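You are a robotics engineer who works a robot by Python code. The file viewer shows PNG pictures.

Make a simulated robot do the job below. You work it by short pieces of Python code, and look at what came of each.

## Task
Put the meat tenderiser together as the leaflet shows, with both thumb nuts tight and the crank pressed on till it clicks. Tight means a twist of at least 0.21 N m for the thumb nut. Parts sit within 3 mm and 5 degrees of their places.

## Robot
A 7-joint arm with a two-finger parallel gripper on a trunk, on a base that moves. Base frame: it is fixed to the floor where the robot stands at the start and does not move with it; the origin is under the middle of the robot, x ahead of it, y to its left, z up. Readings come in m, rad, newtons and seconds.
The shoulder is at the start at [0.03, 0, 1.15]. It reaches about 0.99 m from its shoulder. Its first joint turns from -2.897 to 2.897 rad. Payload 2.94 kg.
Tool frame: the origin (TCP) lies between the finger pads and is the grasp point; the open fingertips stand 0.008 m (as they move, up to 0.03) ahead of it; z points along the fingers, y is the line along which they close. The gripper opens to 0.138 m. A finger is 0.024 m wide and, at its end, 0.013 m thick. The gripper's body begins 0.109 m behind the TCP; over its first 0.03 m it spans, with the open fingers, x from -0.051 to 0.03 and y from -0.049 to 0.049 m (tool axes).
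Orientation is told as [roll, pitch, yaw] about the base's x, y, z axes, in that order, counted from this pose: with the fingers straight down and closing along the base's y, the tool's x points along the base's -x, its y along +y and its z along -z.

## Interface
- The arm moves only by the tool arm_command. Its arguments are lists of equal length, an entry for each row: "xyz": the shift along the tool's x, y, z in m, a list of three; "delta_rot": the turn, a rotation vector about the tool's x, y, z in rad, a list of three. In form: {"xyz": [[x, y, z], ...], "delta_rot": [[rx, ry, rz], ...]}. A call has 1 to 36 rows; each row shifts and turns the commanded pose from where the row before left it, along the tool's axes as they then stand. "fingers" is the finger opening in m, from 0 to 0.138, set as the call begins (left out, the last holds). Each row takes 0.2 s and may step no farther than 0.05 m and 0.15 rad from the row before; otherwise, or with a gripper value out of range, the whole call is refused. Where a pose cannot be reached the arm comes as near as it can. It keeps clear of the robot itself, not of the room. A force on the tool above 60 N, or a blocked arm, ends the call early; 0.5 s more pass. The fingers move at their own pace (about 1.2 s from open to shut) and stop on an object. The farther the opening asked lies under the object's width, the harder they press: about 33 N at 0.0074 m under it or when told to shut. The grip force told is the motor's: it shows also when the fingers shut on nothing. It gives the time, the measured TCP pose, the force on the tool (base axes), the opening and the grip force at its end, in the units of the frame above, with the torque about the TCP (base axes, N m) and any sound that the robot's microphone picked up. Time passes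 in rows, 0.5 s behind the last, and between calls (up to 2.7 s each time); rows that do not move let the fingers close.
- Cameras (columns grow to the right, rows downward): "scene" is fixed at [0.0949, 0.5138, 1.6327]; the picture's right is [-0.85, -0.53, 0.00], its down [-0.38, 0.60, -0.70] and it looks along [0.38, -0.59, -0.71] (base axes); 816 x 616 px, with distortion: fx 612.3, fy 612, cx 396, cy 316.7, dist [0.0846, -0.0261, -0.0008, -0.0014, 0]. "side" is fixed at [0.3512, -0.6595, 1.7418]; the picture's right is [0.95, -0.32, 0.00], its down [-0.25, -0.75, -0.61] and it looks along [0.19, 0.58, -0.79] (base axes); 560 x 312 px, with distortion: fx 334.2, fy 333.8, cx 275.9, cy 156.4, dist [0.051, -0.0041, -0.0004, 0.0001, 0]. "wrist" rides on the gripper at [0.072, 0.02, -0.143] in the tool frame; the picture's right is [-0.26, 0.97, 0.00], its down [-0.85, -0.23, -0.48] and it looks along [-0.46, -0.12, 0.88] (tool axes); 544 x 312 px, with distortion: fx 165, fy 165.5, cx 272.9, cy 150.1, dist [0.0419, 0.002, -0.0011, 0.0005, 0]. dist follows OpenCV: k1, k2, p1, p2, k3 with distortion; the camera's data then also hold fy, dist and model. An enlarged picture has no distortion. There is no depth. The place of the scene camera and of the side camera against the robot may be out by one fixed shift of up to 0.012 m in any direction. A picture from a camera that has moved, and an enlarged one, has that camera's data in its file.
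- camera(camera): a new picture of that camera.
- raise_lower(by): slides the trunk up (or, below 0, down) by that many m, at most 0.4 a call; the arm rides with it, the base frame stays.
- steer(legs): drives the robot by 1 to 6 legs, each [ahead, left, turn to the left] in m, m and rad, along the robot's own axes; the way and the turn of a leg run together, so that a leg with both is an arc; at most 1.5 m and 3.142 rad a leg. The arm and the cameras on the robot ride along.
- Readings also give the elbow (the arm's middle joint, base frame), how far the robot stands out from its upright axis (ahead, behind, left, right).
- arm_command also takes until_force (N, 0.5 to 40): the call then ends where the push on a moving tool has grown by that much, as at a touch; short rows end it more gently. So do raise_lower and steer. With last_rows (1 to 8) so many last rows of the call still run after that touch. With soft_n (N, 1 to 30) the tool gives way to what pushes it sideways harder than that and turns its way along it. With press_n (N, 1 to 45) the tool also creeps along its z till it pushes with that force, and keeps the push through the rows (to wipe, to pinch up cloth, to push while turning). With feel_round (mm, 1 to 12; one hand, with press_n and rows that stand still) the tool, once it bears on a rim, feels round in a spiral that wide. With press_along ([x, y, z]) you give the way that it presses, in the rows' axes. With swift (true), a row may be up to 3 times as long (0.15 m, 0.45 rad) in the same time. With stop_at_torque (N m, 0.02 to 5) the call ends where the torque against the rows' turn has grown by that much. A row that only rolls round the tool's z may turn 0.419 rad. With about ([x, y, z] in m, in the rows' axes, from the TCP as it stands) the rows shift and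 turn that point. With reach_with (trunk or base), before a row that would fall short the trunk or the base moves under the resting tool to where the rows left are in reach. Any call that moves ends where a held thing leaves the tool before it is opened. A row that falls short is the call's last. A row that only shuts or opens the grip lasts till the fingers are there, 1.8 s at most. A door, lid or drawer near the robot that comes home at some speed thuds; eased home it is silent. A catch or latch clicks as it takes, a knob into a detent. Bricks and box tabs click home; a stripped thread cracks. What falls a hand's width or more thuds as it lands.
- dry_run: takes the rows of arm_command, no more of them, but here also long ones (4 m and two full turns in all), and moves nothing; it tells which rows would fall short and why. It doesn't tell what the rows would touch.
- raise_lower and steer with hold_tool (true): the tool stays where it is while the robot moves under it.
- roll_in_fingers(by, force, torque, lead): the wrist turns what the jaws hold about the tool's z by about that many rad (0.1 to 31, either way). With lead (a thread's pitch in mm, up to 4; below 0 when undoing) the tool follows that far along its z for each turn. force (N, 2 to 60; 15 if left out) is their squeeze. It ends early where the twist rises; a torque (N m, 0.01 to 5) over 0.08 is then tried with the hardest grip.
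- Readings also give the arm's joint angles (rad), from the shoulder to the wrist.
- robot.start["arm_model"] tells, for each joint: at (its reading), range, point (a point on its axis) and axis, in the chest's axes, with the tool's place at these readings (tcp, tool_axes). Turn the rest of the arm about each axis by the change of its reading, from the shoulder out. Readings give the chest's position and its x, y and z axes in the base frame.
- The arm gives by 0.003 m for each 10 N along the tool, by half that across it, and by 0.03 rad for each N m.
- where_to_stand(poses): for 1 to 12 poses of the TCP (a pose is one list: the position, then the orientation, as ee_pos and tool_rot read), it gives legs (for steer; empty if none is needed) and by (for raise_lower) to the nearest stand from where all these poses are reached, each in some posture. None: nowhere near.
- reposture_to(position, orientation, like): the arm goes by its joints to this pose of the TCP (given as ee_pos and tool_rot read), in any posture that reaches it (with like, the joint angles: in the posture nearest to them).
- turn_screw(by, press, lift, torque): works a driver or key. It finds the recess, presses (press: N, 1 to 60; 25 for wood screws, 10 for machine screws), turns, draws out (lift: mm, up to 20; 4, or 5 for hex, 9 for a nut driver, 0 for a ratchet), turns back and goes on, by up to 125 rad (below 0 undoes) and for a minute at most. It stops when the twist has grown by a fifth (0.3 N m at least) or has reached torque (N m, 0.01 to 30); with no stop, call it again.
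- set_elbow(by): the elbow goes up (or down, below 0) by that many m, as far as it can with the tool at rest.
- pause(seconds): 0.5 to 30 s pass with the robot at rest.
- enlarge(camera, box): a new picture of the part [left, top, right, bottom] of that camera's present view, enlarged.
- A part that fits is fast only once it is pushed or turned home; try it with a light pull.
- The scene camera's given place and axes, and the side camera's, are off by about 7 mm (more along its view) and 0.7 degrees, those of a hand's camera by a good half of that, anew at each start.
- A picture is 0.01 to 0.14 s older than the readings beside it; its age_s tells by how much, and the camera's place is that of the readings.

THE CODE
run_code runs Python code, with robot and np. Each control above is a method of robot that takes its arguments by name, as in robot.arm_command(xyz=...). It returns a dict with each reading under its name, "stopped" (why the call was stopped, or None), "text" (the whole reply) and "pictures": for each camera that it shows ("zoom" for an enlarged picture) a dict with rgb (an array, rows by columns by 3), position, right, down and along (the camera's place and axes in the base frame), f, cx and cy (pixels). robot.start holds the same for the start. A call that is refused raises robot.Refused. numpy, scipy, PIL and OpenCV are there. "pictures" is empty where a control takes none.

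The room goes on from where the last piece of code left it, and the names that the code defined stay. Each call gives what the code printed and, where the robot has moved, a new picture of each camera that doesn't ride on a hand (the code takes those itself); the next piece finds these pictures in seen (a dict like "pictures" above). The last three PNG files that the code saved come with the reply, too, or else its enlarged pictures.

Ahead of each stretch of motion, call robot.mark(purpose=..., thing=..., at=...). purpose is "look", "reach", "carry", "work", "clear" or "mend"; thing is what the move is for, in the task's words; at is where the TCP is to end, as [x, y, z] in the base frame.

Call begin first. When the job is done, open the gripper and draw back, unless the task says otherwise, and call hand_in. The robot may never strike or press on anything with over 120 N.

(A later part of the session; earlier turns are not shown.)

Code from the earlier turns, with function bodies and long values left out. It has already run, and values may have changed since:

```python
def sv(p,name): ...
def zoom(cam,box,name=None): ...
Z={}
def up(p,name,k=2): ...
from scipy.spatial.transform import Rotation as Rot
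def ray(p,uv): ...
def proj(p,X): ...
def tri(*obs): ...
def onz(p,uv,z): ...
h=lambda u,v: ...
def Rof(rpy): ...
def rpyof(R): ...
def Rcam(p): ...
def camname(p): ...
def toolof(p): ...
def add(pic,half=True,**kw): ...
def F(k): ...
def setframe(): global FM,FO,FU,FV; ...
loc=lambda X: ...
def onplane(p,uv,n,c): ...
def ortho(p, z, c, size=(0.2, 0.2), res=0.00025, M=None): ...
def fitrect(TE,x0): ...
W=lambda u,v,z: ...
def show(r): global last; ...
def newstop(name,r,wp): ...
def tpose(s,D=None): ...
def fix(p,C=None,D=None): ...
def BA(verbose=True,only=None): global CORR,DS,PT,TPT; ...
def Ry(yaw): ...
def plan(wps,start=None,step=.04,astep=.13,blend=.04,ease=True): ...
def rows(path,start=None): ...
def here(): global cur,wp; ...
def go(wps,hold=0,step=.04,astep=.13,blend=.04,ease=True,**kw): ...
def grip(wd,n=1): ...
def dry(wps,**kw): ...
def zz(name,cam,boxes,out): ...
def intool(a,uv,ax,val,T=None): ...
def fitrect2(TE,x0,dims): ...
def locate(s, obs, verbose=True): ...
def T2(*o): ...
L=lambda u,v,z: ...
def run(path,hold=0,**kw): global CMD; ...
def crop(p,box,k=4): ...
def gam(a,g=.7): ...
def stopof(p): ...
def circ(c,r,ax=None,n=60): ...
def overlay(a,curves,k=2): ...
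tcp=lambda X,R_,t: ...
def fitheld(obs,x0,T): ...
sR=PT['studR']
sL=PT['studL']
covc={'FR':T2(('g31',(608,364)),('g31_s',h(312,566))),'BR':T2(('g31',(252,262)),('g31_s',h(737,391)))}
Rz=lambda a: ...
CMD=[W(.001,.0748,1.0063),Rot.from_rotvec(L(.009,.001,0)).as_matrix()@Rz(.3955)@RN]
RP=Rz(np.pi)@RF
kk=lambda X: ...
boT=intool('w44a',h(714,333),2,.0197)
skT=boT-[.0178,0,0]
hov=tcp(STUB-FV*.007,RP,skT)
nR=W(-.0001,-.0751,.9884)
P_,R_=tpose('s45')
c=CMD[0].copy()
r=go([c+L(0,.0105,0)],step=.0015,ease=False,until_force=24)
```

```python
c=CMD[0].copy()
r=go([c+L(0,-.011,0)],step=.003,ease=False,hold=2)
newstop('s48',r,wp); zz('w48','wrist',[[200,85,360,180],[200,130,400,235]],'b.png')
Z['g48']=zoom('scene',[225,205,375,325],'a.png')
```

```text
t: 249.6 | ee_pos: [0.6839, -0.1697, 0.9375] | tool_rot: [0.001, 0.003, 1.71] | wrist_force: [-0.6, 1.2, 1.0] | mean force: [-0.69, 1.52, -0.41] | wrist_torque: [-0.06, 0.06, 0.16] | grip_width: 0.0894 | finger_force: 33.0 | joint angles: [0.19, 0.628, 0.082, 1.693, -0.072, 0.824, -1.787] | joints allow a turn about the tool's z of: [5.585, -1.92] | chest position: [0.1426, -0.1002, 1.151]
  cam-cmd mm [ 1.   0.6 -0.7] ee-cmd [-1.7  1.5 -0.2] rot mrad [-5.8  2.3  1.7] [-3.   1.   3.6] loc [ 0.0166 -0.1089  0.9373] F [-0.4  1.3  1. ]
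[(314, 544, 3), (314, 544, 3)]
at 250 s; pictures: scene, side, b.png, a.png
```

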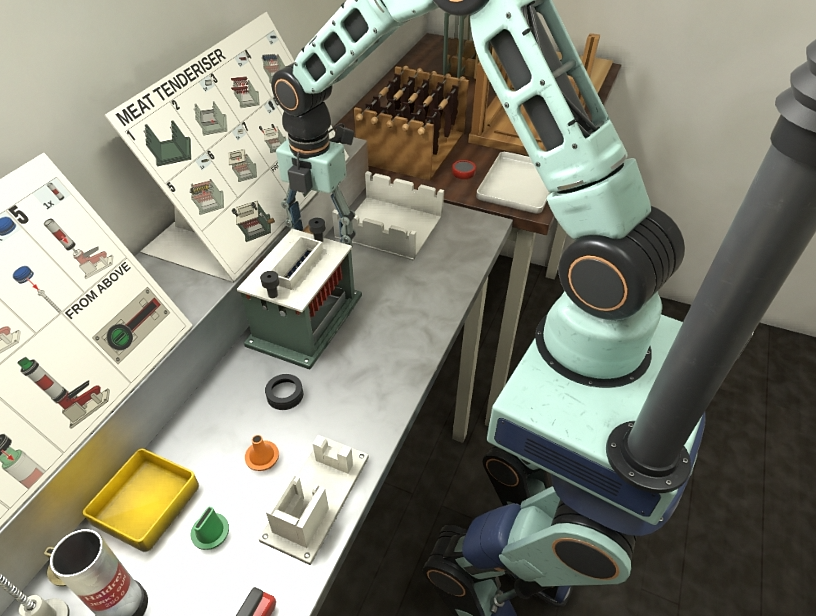

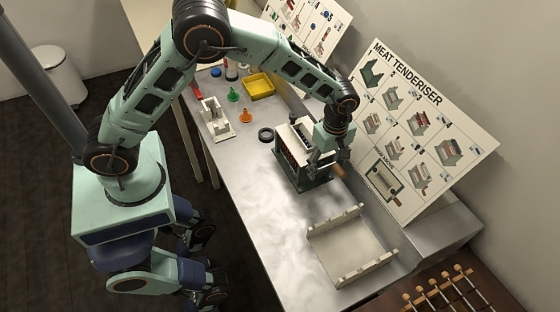

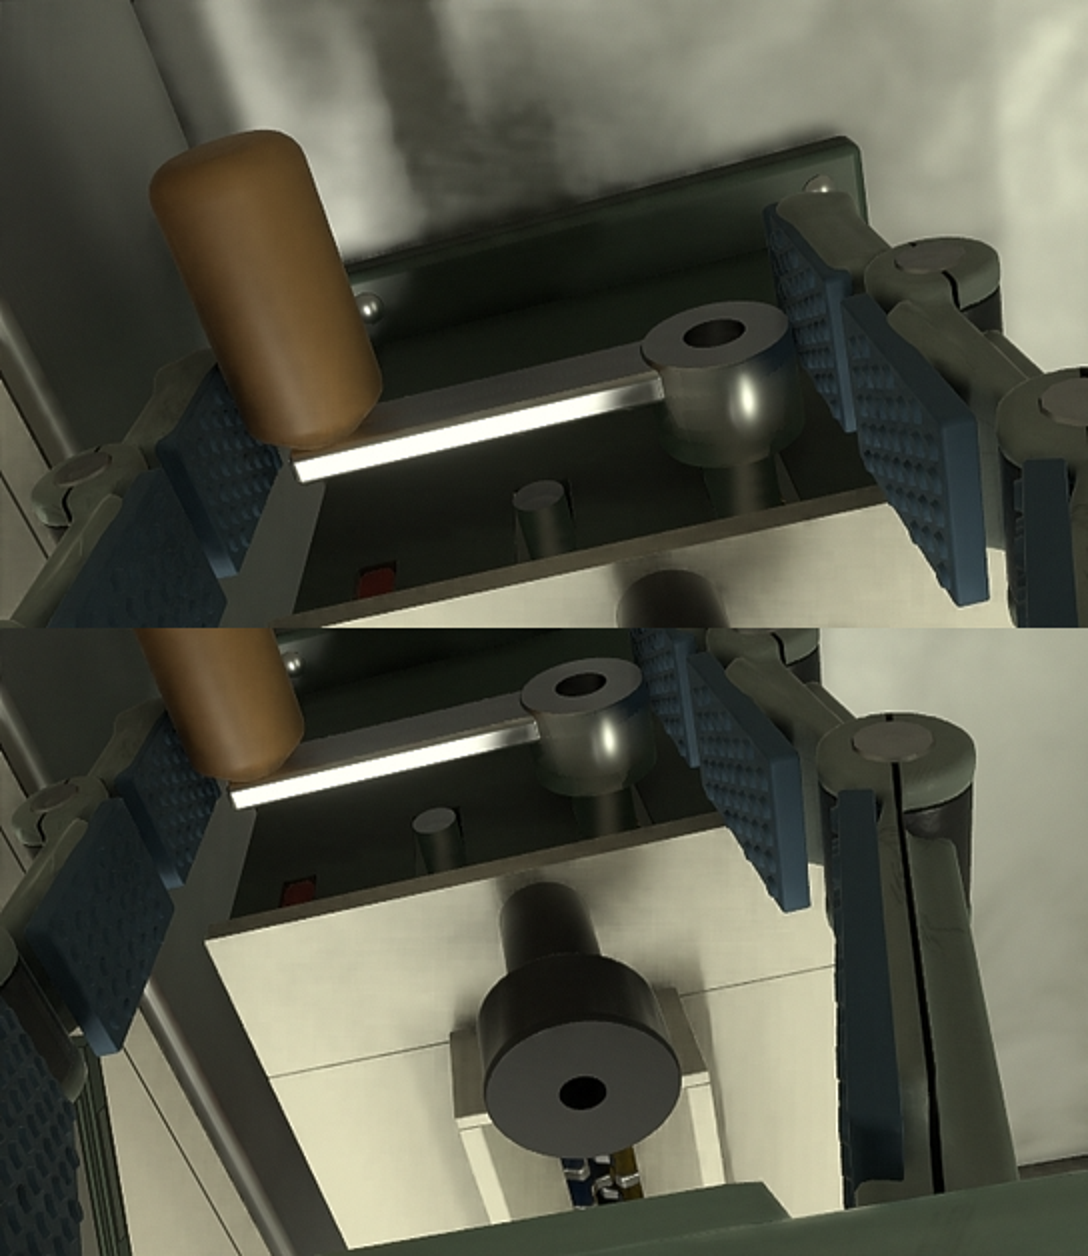

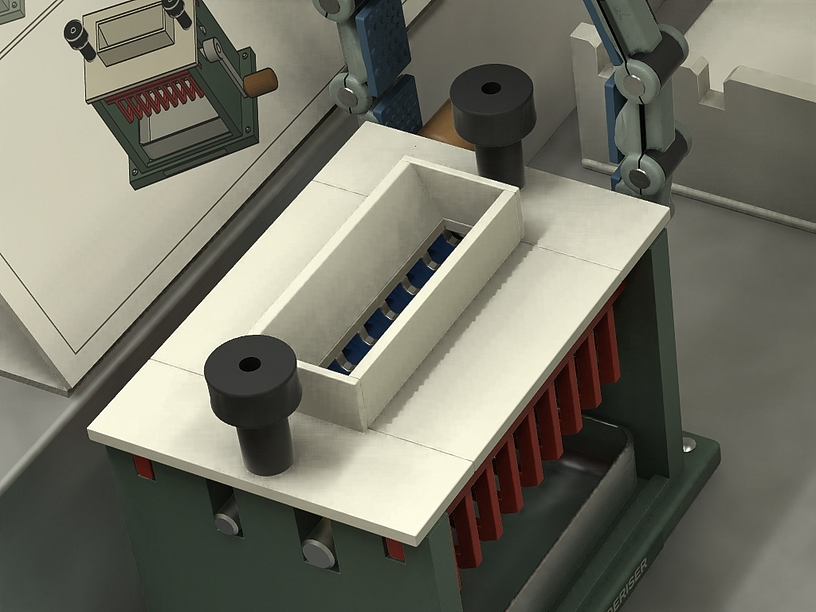

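```python
c=CMD[0].copy()
r=go([c+L(0,-.003,0)],step=.0015,ease=False,hold=2)
newstop('s49',r,wp); zz('w49','wrist',[[200,85,360,180],[200,130,400,235]],'b.png')
Z['g49']=zoom('scene',[225,205,375,325])
sv({'rgb':np.hstack([crop(Z[k],(280,510,360,590),6) for k in('g47','g48','g49')])},'a.png')
```

```text
t: 251.2 | ee_pos: [0.6854, -0.1701, 0.9369] | tool_rot: [0.005, 0.0, 1.708] | wrist_force: [-4.1, 5.2, 0.8] | mean force: [-3.54, 4.88, 0.41] | wrist_torque: [0.01, 0.06, 0.12] | grip_width: 0.0894 | finger_force: 32.7 | joint angles: [0.195, 0.634, 0.082, 1.686, -0.07, 0.831, -1.792] | joints allow a turn about the tool's z of: [5.585, -1.92] | chest position: [0.1423, -0.0999, 1.151]
  cam-cmd mm [ 0.6  3.  -0.9] ee-cmd [-0.3  3.9 -0.8] rot mrad [-2.7  5.1  3.7] [-0.   5.   1.6] loc [ 0.0171 -0.1095  0.9369] F [-3.4  5.7  0.8]
[(314, 544, 3), (314, 544, 3)]
at 252 s; pictures: scene, side, b.png, a.png
```

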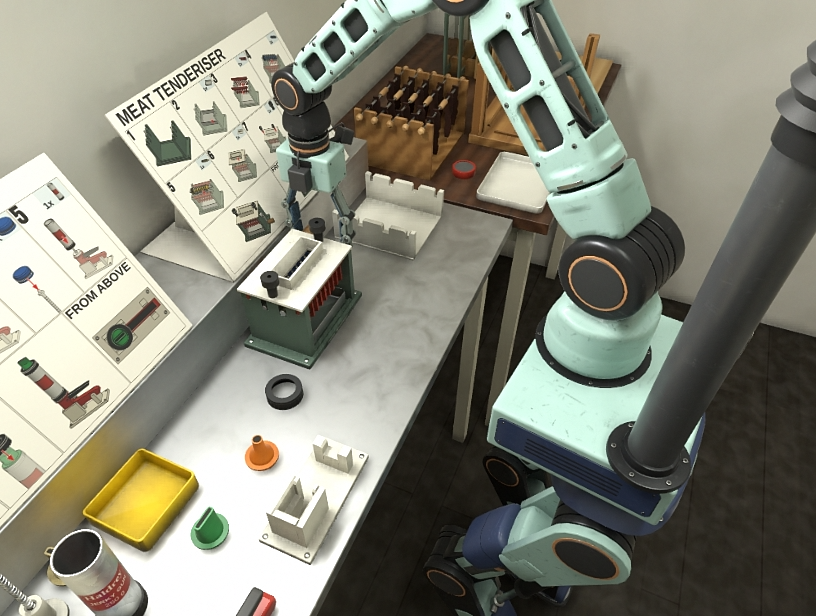

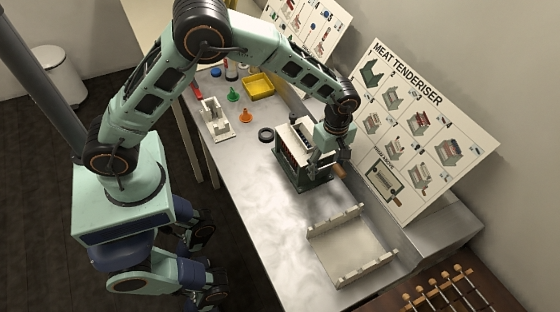

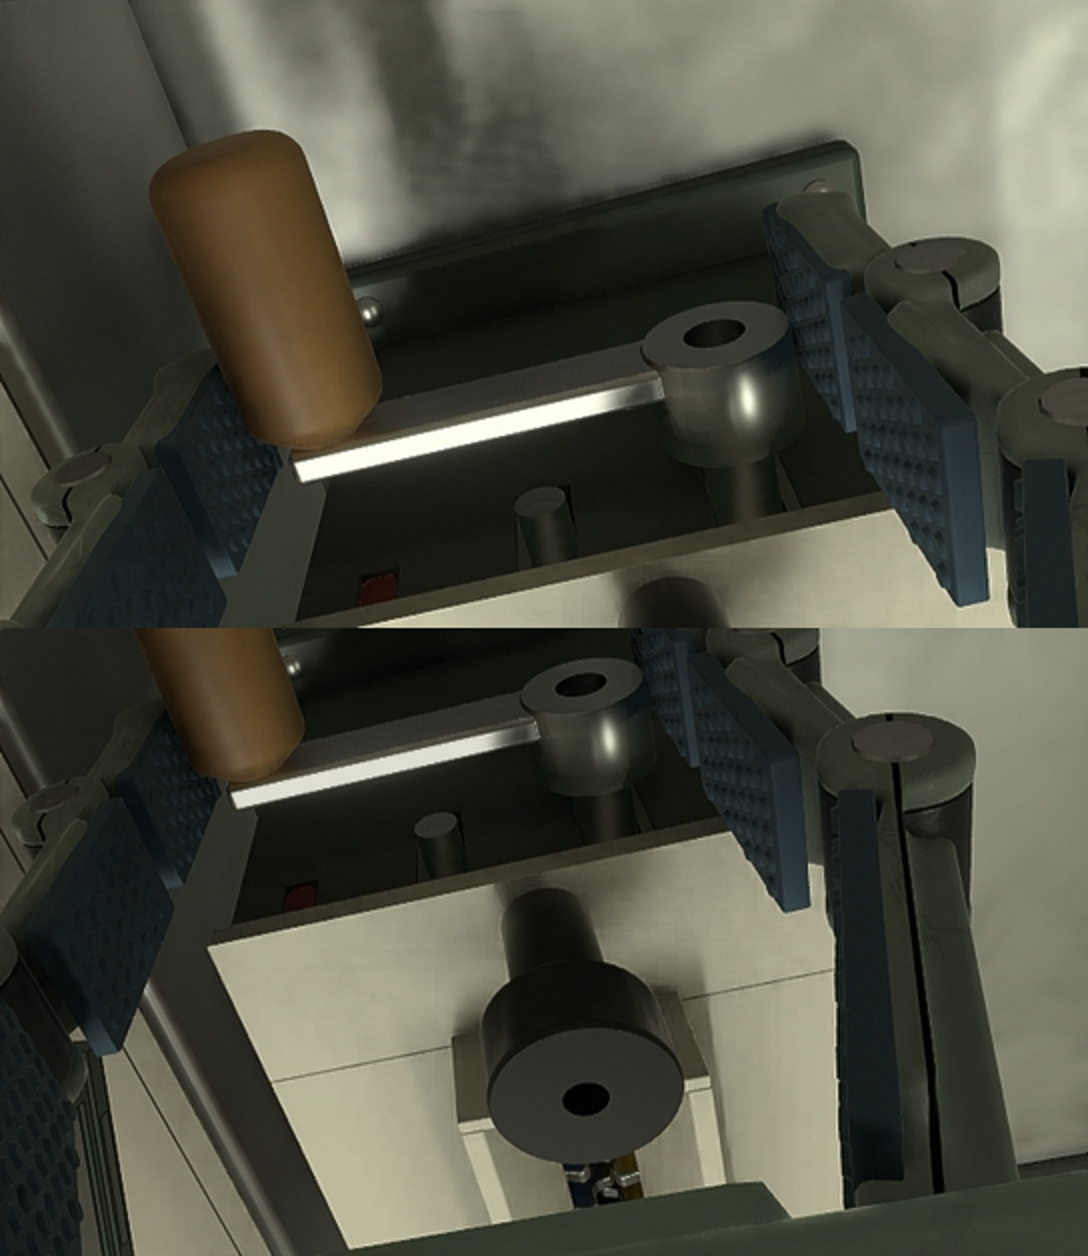

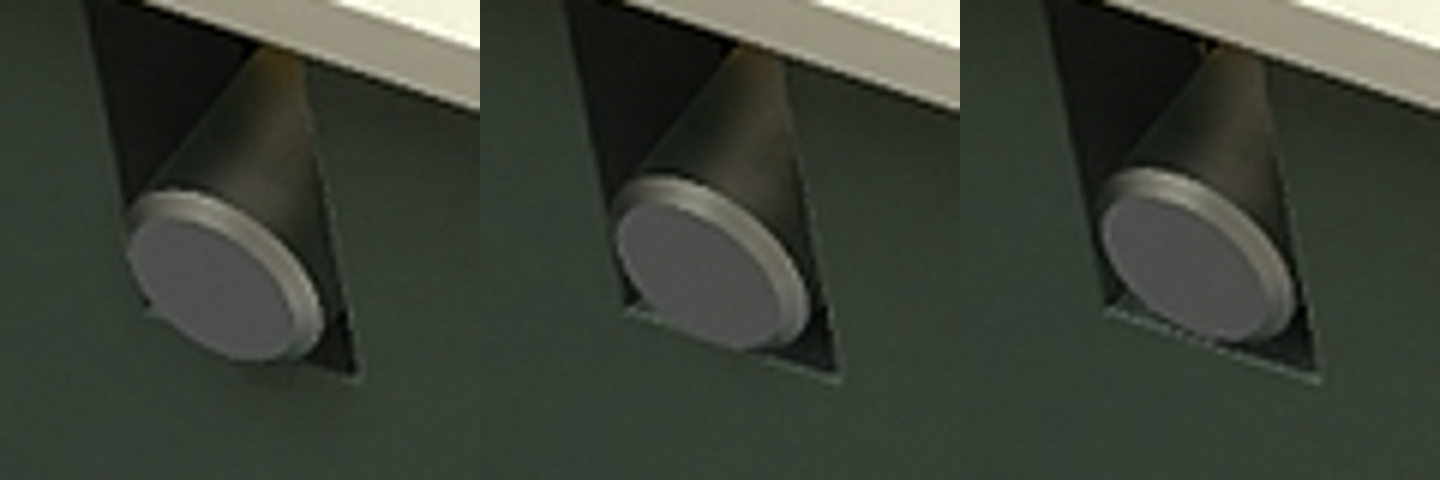

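```python
robot.mark(purpose='clear',thing='crank',at=(CMD[0]+[0,0,.06]).tolist())
r=go([CMD[0]+L(-.0015,.0028,0)])
r=grip(.097,3)
newstop('s50',r,wp); zz('w50','wrist',[[190,50,390,200]],'b.png')
Z['g50_s']=zoom('side',[275,140,375,205]); up(Z['g50_s'],'c.png')
```

```text
t: 252.2 | ee_pos: [0.6853, -0.1701, 0.937] | tool_rot: [0.001, 0.001, 1.709] | wrist_force: [0.4, 1.7, 0.9] | wrist_torque: [0.05, 0.04, 0.14] | grip_width: 0.0894 | finger_force: 32.8 | joint angles: [0.195, 0.628, 0.084, 1.693, -0.068, 0.824, -1.792] | joints allow a turn about the tool's z of: [5.585, -1.92] | chest position: [0.1427, -0.1004, 1.151]
  cam-cmd mm [ 1.1 -1.1 -0.6] ee-cmd [ 1.1  1.1 -0.7] rot mrad [-5.2  2.6  1.9] [-1.   1.   2.6] loc [ 0.0165 -0.1101  0.937 ] F [0.6 1.6 0.9]
t: 253.2 | ee_pos: [0.6842, -0.1714, 0.9379] | tool_rot: [0.0, 0.0, 1.709] | wrist_force: [-0.1, 0.3, 0.3] | mean force: [-0.03, 0.6, -0.03] | wrist_torque: [0.0, -0.01, -0.01] | grip_width: 0.0972 | finger_force: 0.1 | joint angles: [0.195, 0.628, 0.084, 1.695, -0.068, 0.822, -1.791] | joints allow a turn about the tool's z of: [5.585, -1.92] | chest position: [0.1426, -0.1004, 1.151]
  cam-cmd mm [ 0.7 -1.1 -0.6] ee-cmd [-0.2 -0.1  0.2] rot mrad [-5.2  2.2  0.5] [0.  0.  2.6] loc [ 0.0157 -0.1107  0.9375] F [-0.1  0.3  0.3]
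[(314, 544, 3)]
at 254 s; pictures: scene, side, b.png, c.png
```

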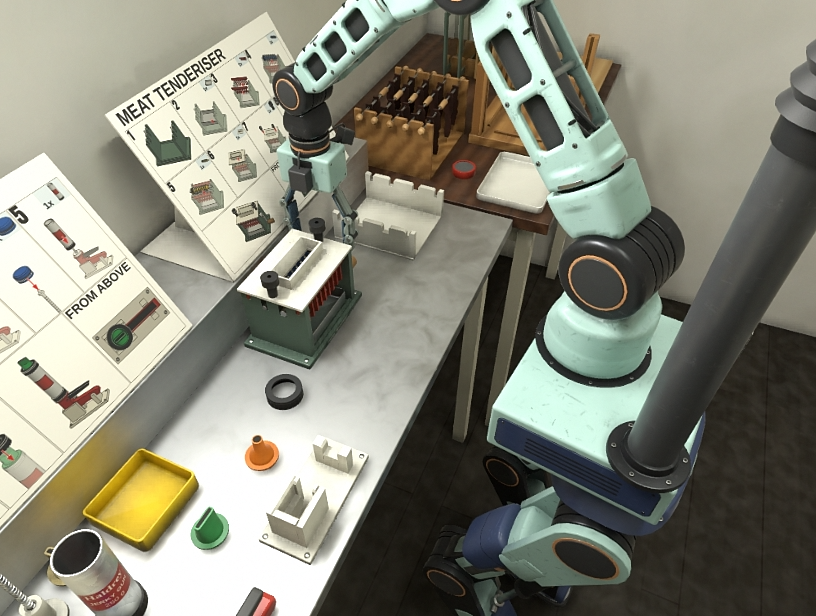

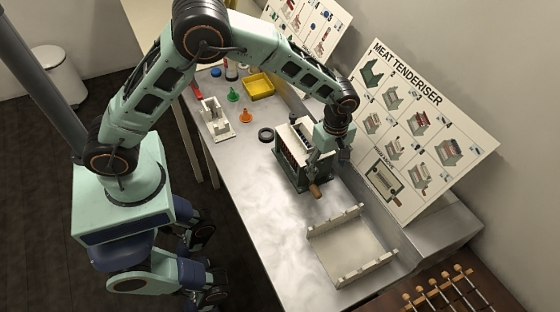

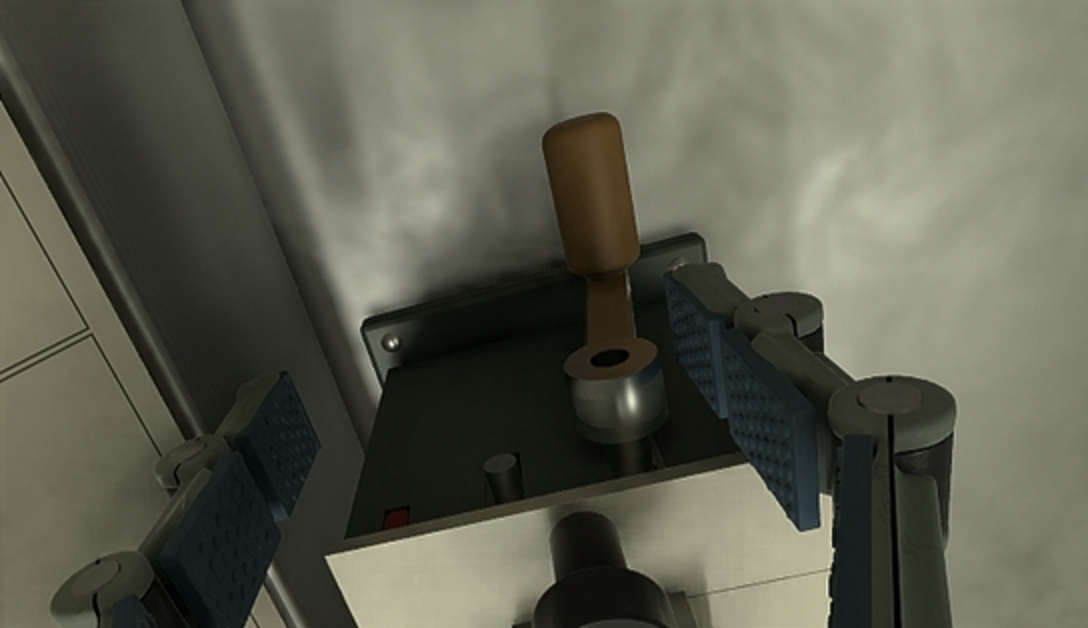

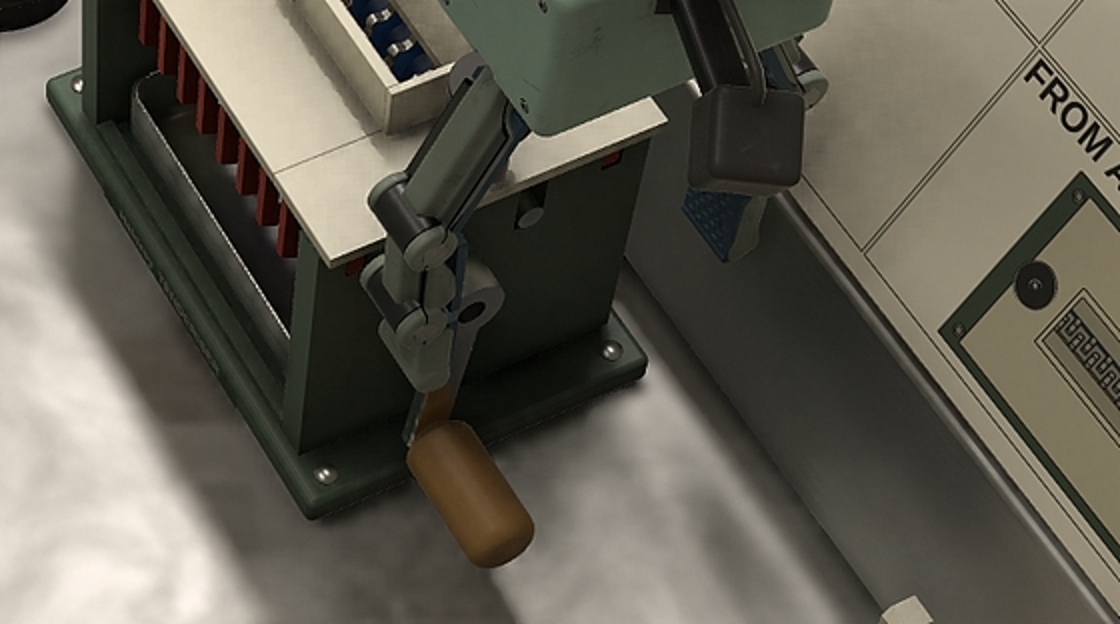

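```python
locate('s50',[('w50a',covc['BR'],h(325,557)),('w50a',PT['scrBR'],h(391,344))]*2)
bo=T2(('w50a',h(610,358)),('g50_s',h(472,312)))
print(loc(onz(F('w50a'),h(610,358),.918)))
for uv in [(542,145),(621,125),(567,268),(639,255)]: print(loc(onz(F('w50a'),h(*uv),.8525)))
w_=robot.camera(camera='wrist'); zz('w50r','wrist',[[190,50,390,200]],'b.png')
```

```text
tool [ 0.0149 -0.1105  0.9373] tilt mrad [   -1.7    -4.7 -3139.9] -cmd [-0.6 -0.4 -0.4] res mm [ 0.1  0.  -0.  -0.   0.1  0.  -0.  -0. ]
[-0.0169 -0.1047  0.9173] [0.3, 0.3]
[-0.0168 -0.1055  0.918 ]
[-0.0148 -0.1495  0.8525]
[-0.039  -0.1489  0.8525]
[-0.0144 -0.11    0.8525]
[-0.0381 -0.1081  0.8525]
[(314, 544, 3)]
at 255 s; pictures: b.png
```

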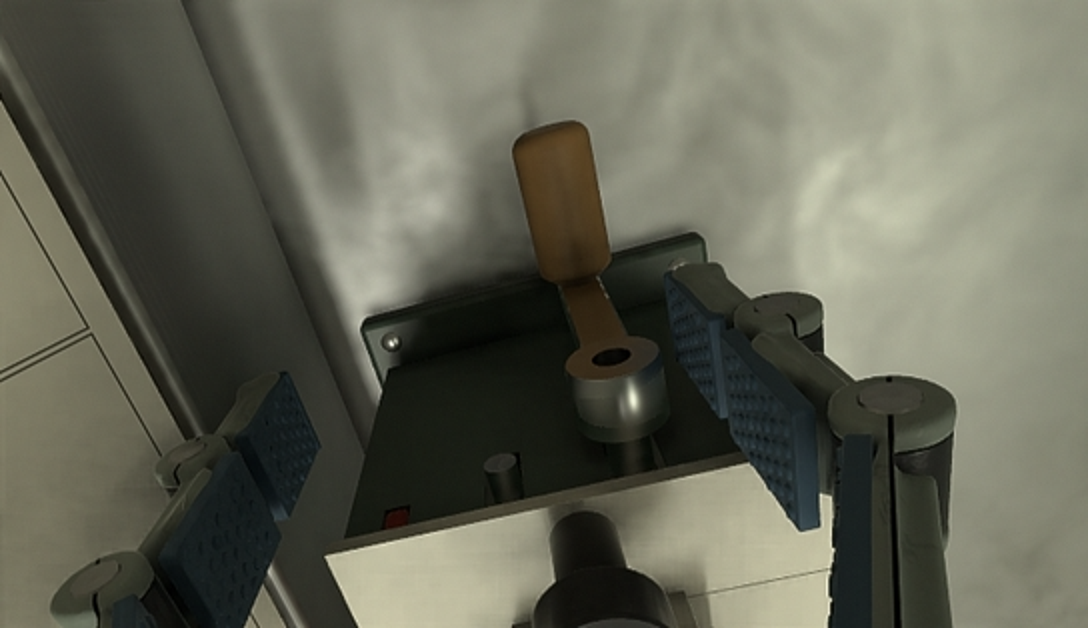

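```python
end=W(-.13,-.17,1.10)
robot.mark(purpose='clear',thing='crank',at=end.tolist())
r=go([CMD[0]+L(-.002,-.02,.05),CMD[0]+L(-.03,-.04,.125),end],blend=.03,step=.035)
Z['e1']=zoom('scene',[220,205,385,372],'a.png')
Z['e1_s']=zoom('side',[258,112,358,204]); up(Z['e1_s'],'c.png')
Z['e2_s']=zoom('side',[275,145,368,202]); up(Z['e2_s'],'b.png')
```

```text
t: 257.8 | ee_pos: [0.5482, -0.2506, 1.1008] | tool_rot: [-0.002, 0.001, 1.71] | wrist_force: [-0.6, 0.2, 0.1] | wrist_torque: [-0.02, -0.03, -0.02] | grip_width: 0.0972 | finger_force: 0.0 | joint angles: [0.431, 0.126, 0.056, 1.923, -0.009, 1.091, -2.08] | joints allow a turn about the tool's z of: [5.061, -0.873] | chest position: [0.1426, -0.1004, 1.151]
  cam-cmd mm [ 2.4 -2.   0.8] ee-cmd [-0.2 -0.3  0.8] rot mrad [-2.6 -1.8  0.2] [-1.  -2.   3.6] loc [-0.1289 -0.1711  1.1008] F [-0.6  0.3  0.1]
at 258 s; pictures: scene, side, a.png, c.png, b.png
```

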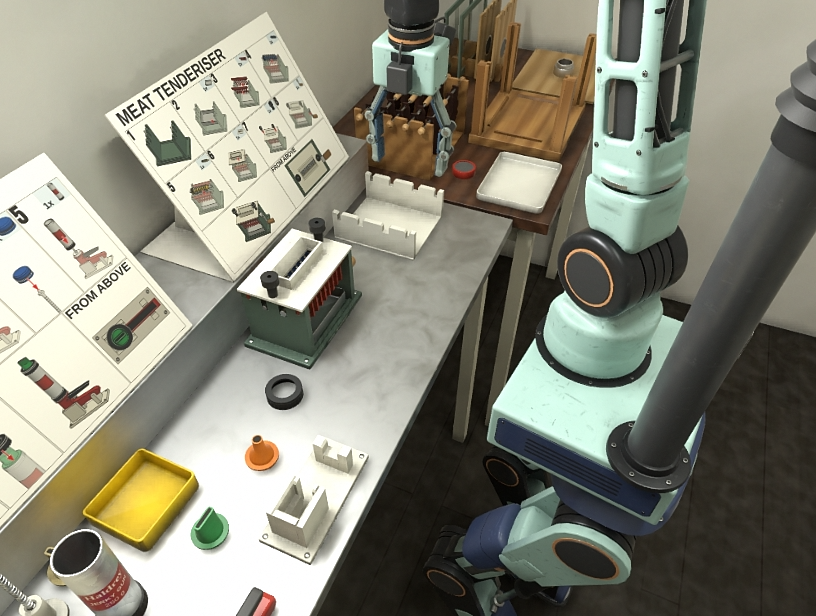

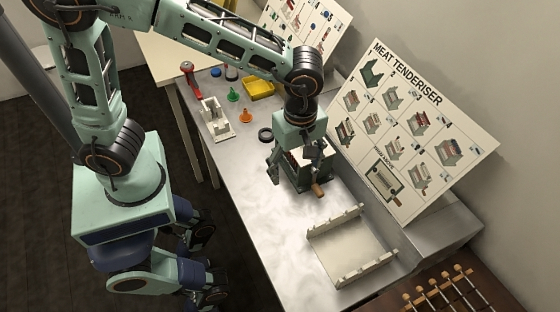

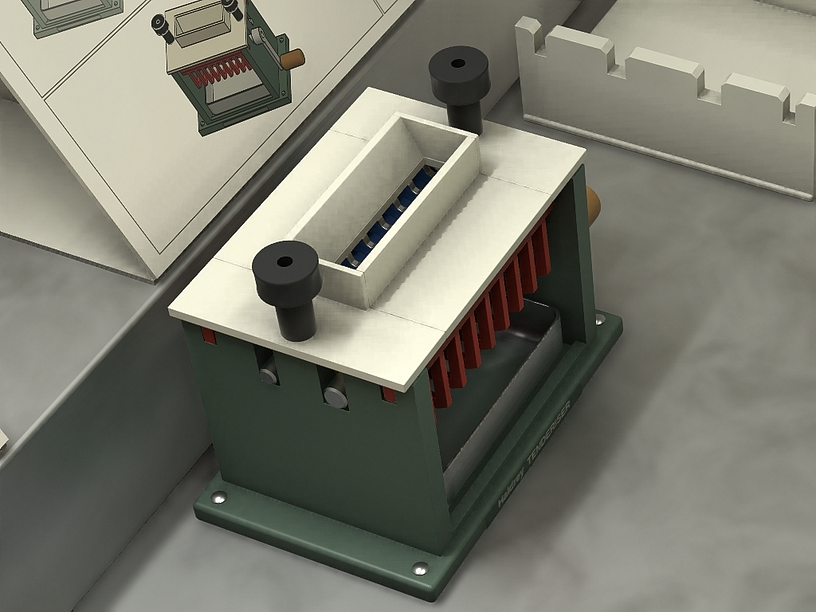

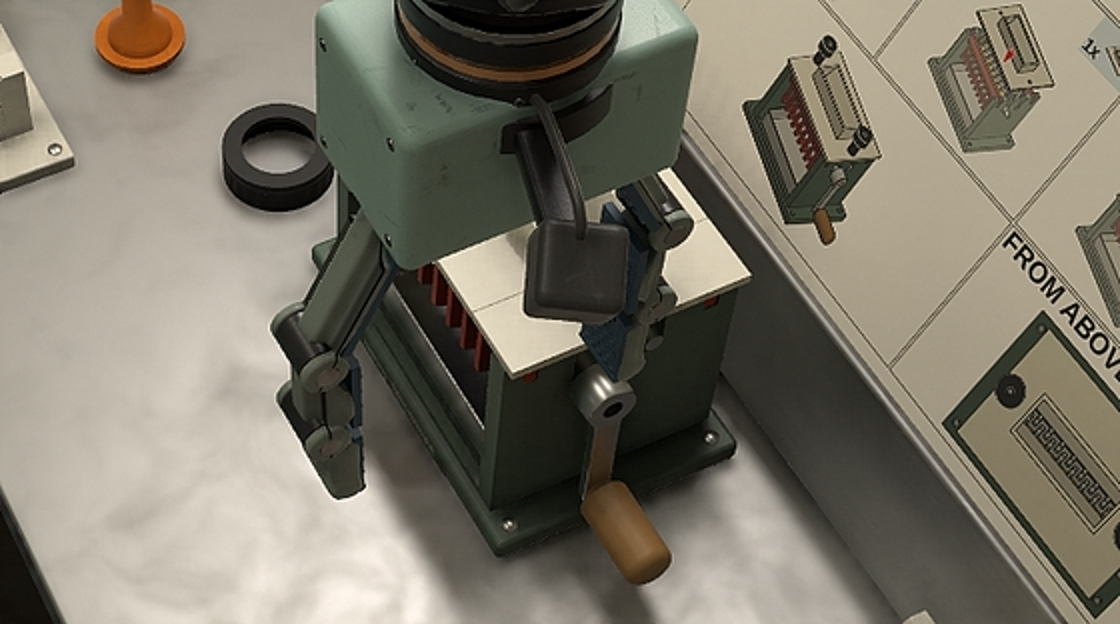

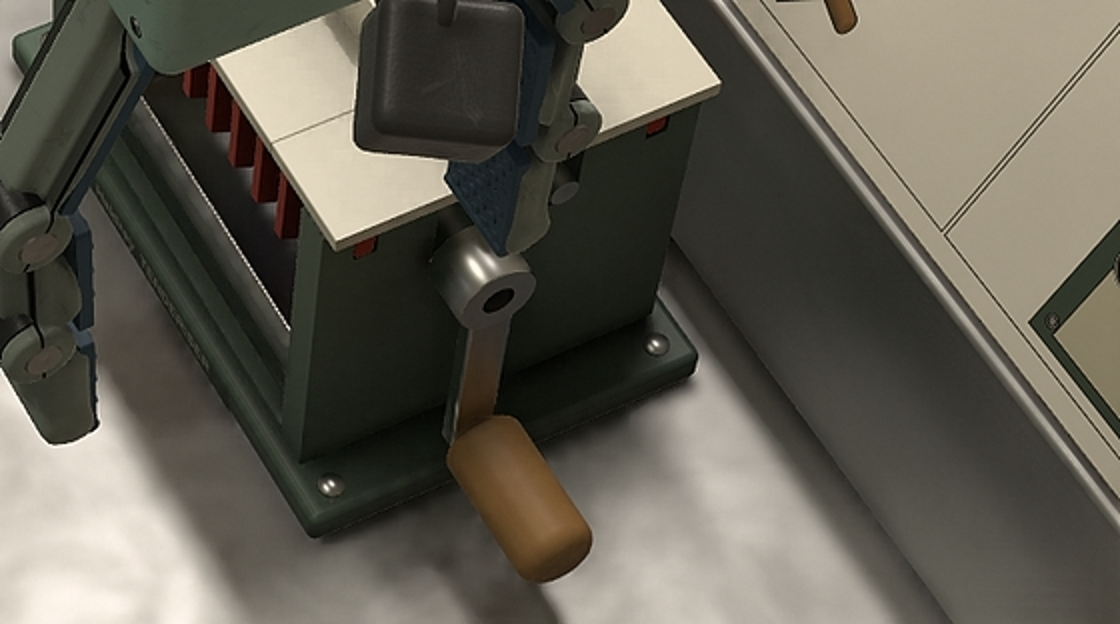

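```python
def handle_u():
    Z['t']=zoom('side',[275,145,368,202]); a=Z['t']['rgb'].astype(int)
    m=(a[...,0]-a[...,2]>45)&(a[...,1]-a[...,2]>18); m[:215]=0; m[:,:200]=0; m[:,340:]=0
    y,x=np.nonzero(m); return loc(onz(F('t'),(x.mean(),y.mean()),.8525))
print(handle_u())
r=robot.pause(seconds=2); show(r); print(handle_u())
print('hub',loc(onz(F('e2_s'),h(500,301),.918)))
print('nuts',loc(onplane(F('e1'),(284.5,261),FV,sL)),loc(onplane(F('e1'),(458,63),FV,sR)))
print('shaft ends',loc(onplane(F('e1'),(266,378),FV,W(0,.0815,0))),loc(onplane(F('e1'),(335,399),FV,W(0,.0815,0))))
print('tray front rim',loc(onz(F('e1'),(500,395),.8548)))
up(Z['t'],'b.png')
a=robot.start['pictures']['scene']['rgb'].astype(int); b=robot.camera(camera='scene')['pictures']['scene']['rgb'].astype(int); sv({'rgb':np.clip(np.abs(a-b)*2,0,255)},'a.png')
```

```text
[-0.0164 -0.1301  0.8525]
t: 259.8 | ee_pos: [0.5485, -0.2505, 1.1007] | tool_rot: [0.0, 0.0, 1.707] | wrist_force: [-0.3, -0.4, -0.2] | mean force: [0.01, 0.12, 0.02] | wrist_torque: [0.0, 0.01, -0.04] | grip_width: 0.0972 | finger_force: 0.1 | joint angles: [0.429, 0.127, 0.056, 1.92, -0.01, 1.094, -2.079] | chest position: [0.1426, -0.1004, 1.151]
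[-0.0164 -0.1301  0.8525]
hub [-0.0166 -0.1051  0.918 ]
nuts [0.0003 0.0748 0.9884] [-0.     -0.0748  0.9887]
shaft ends [0.0185 0.0815 0.917 ] [-0.0175  0.0815  0.9185]
tray front rim [-0.0483 -0.0031  0.8548]
at 260 s; pictures: scene, side, b.png, a.png
```

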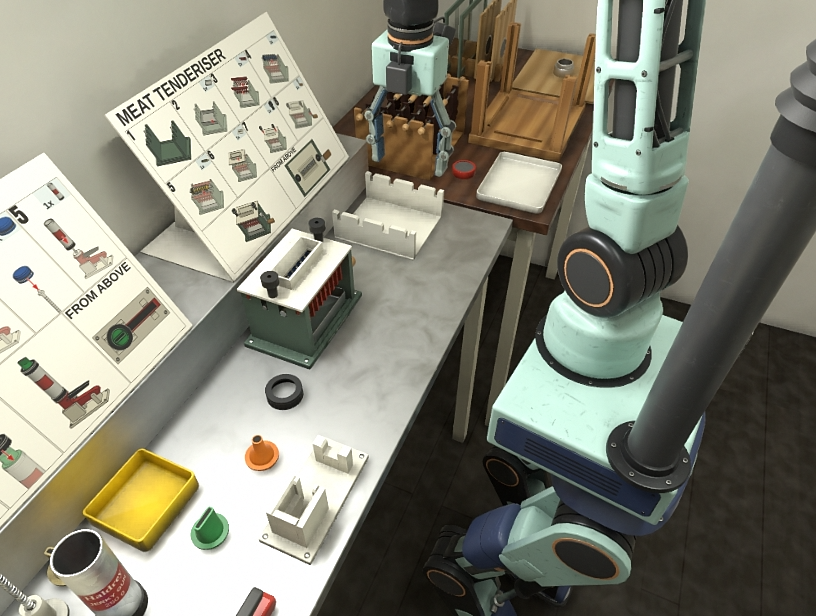

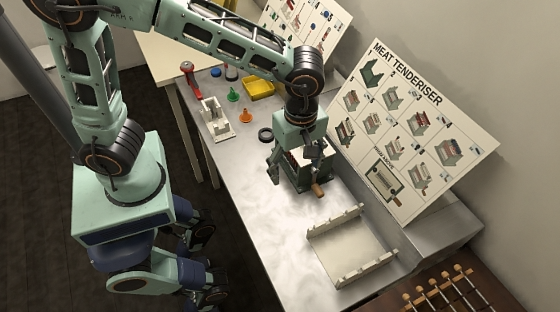

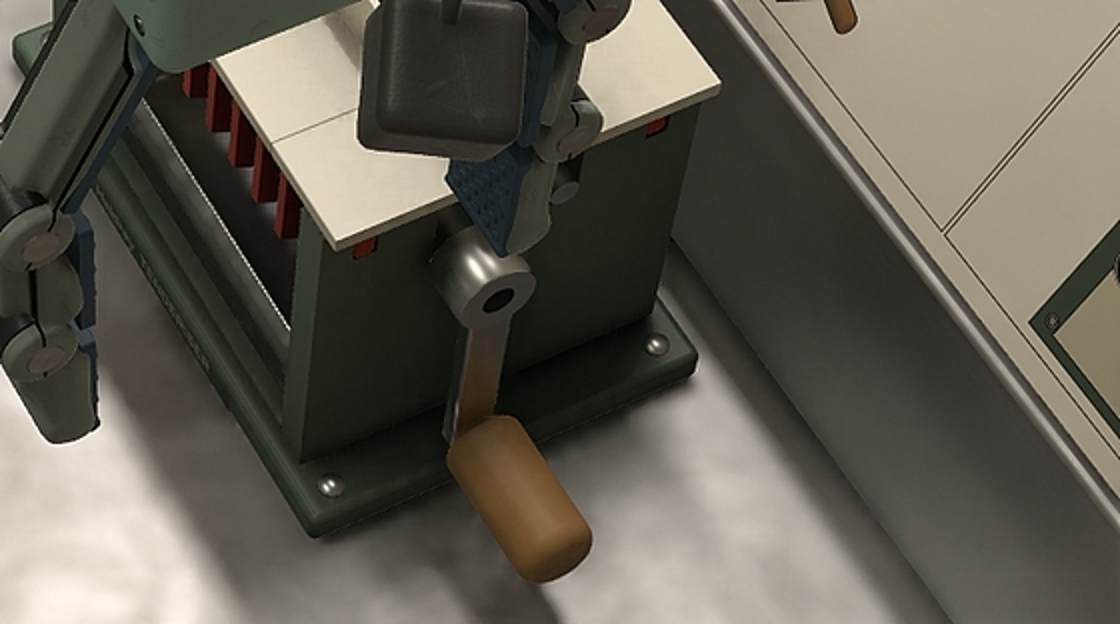

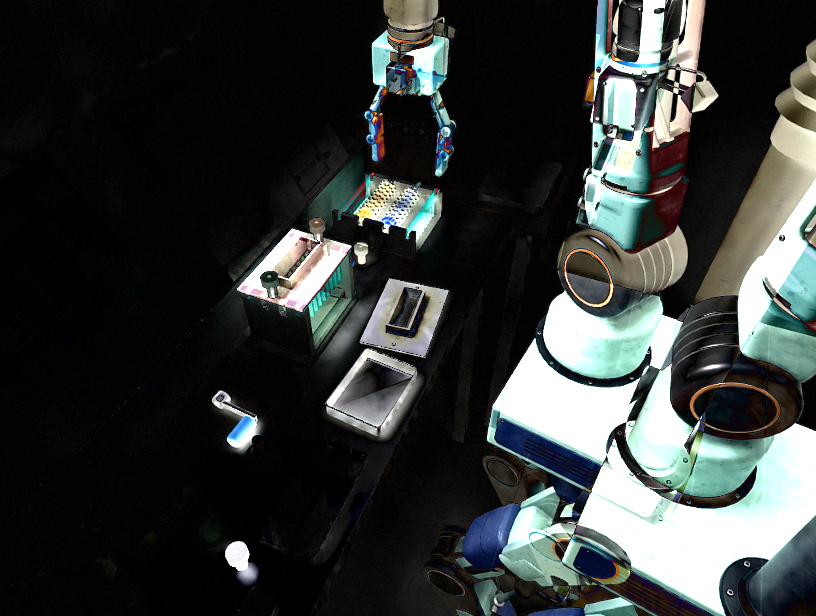

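Request:
hand_in()

```text
Handed in.
```

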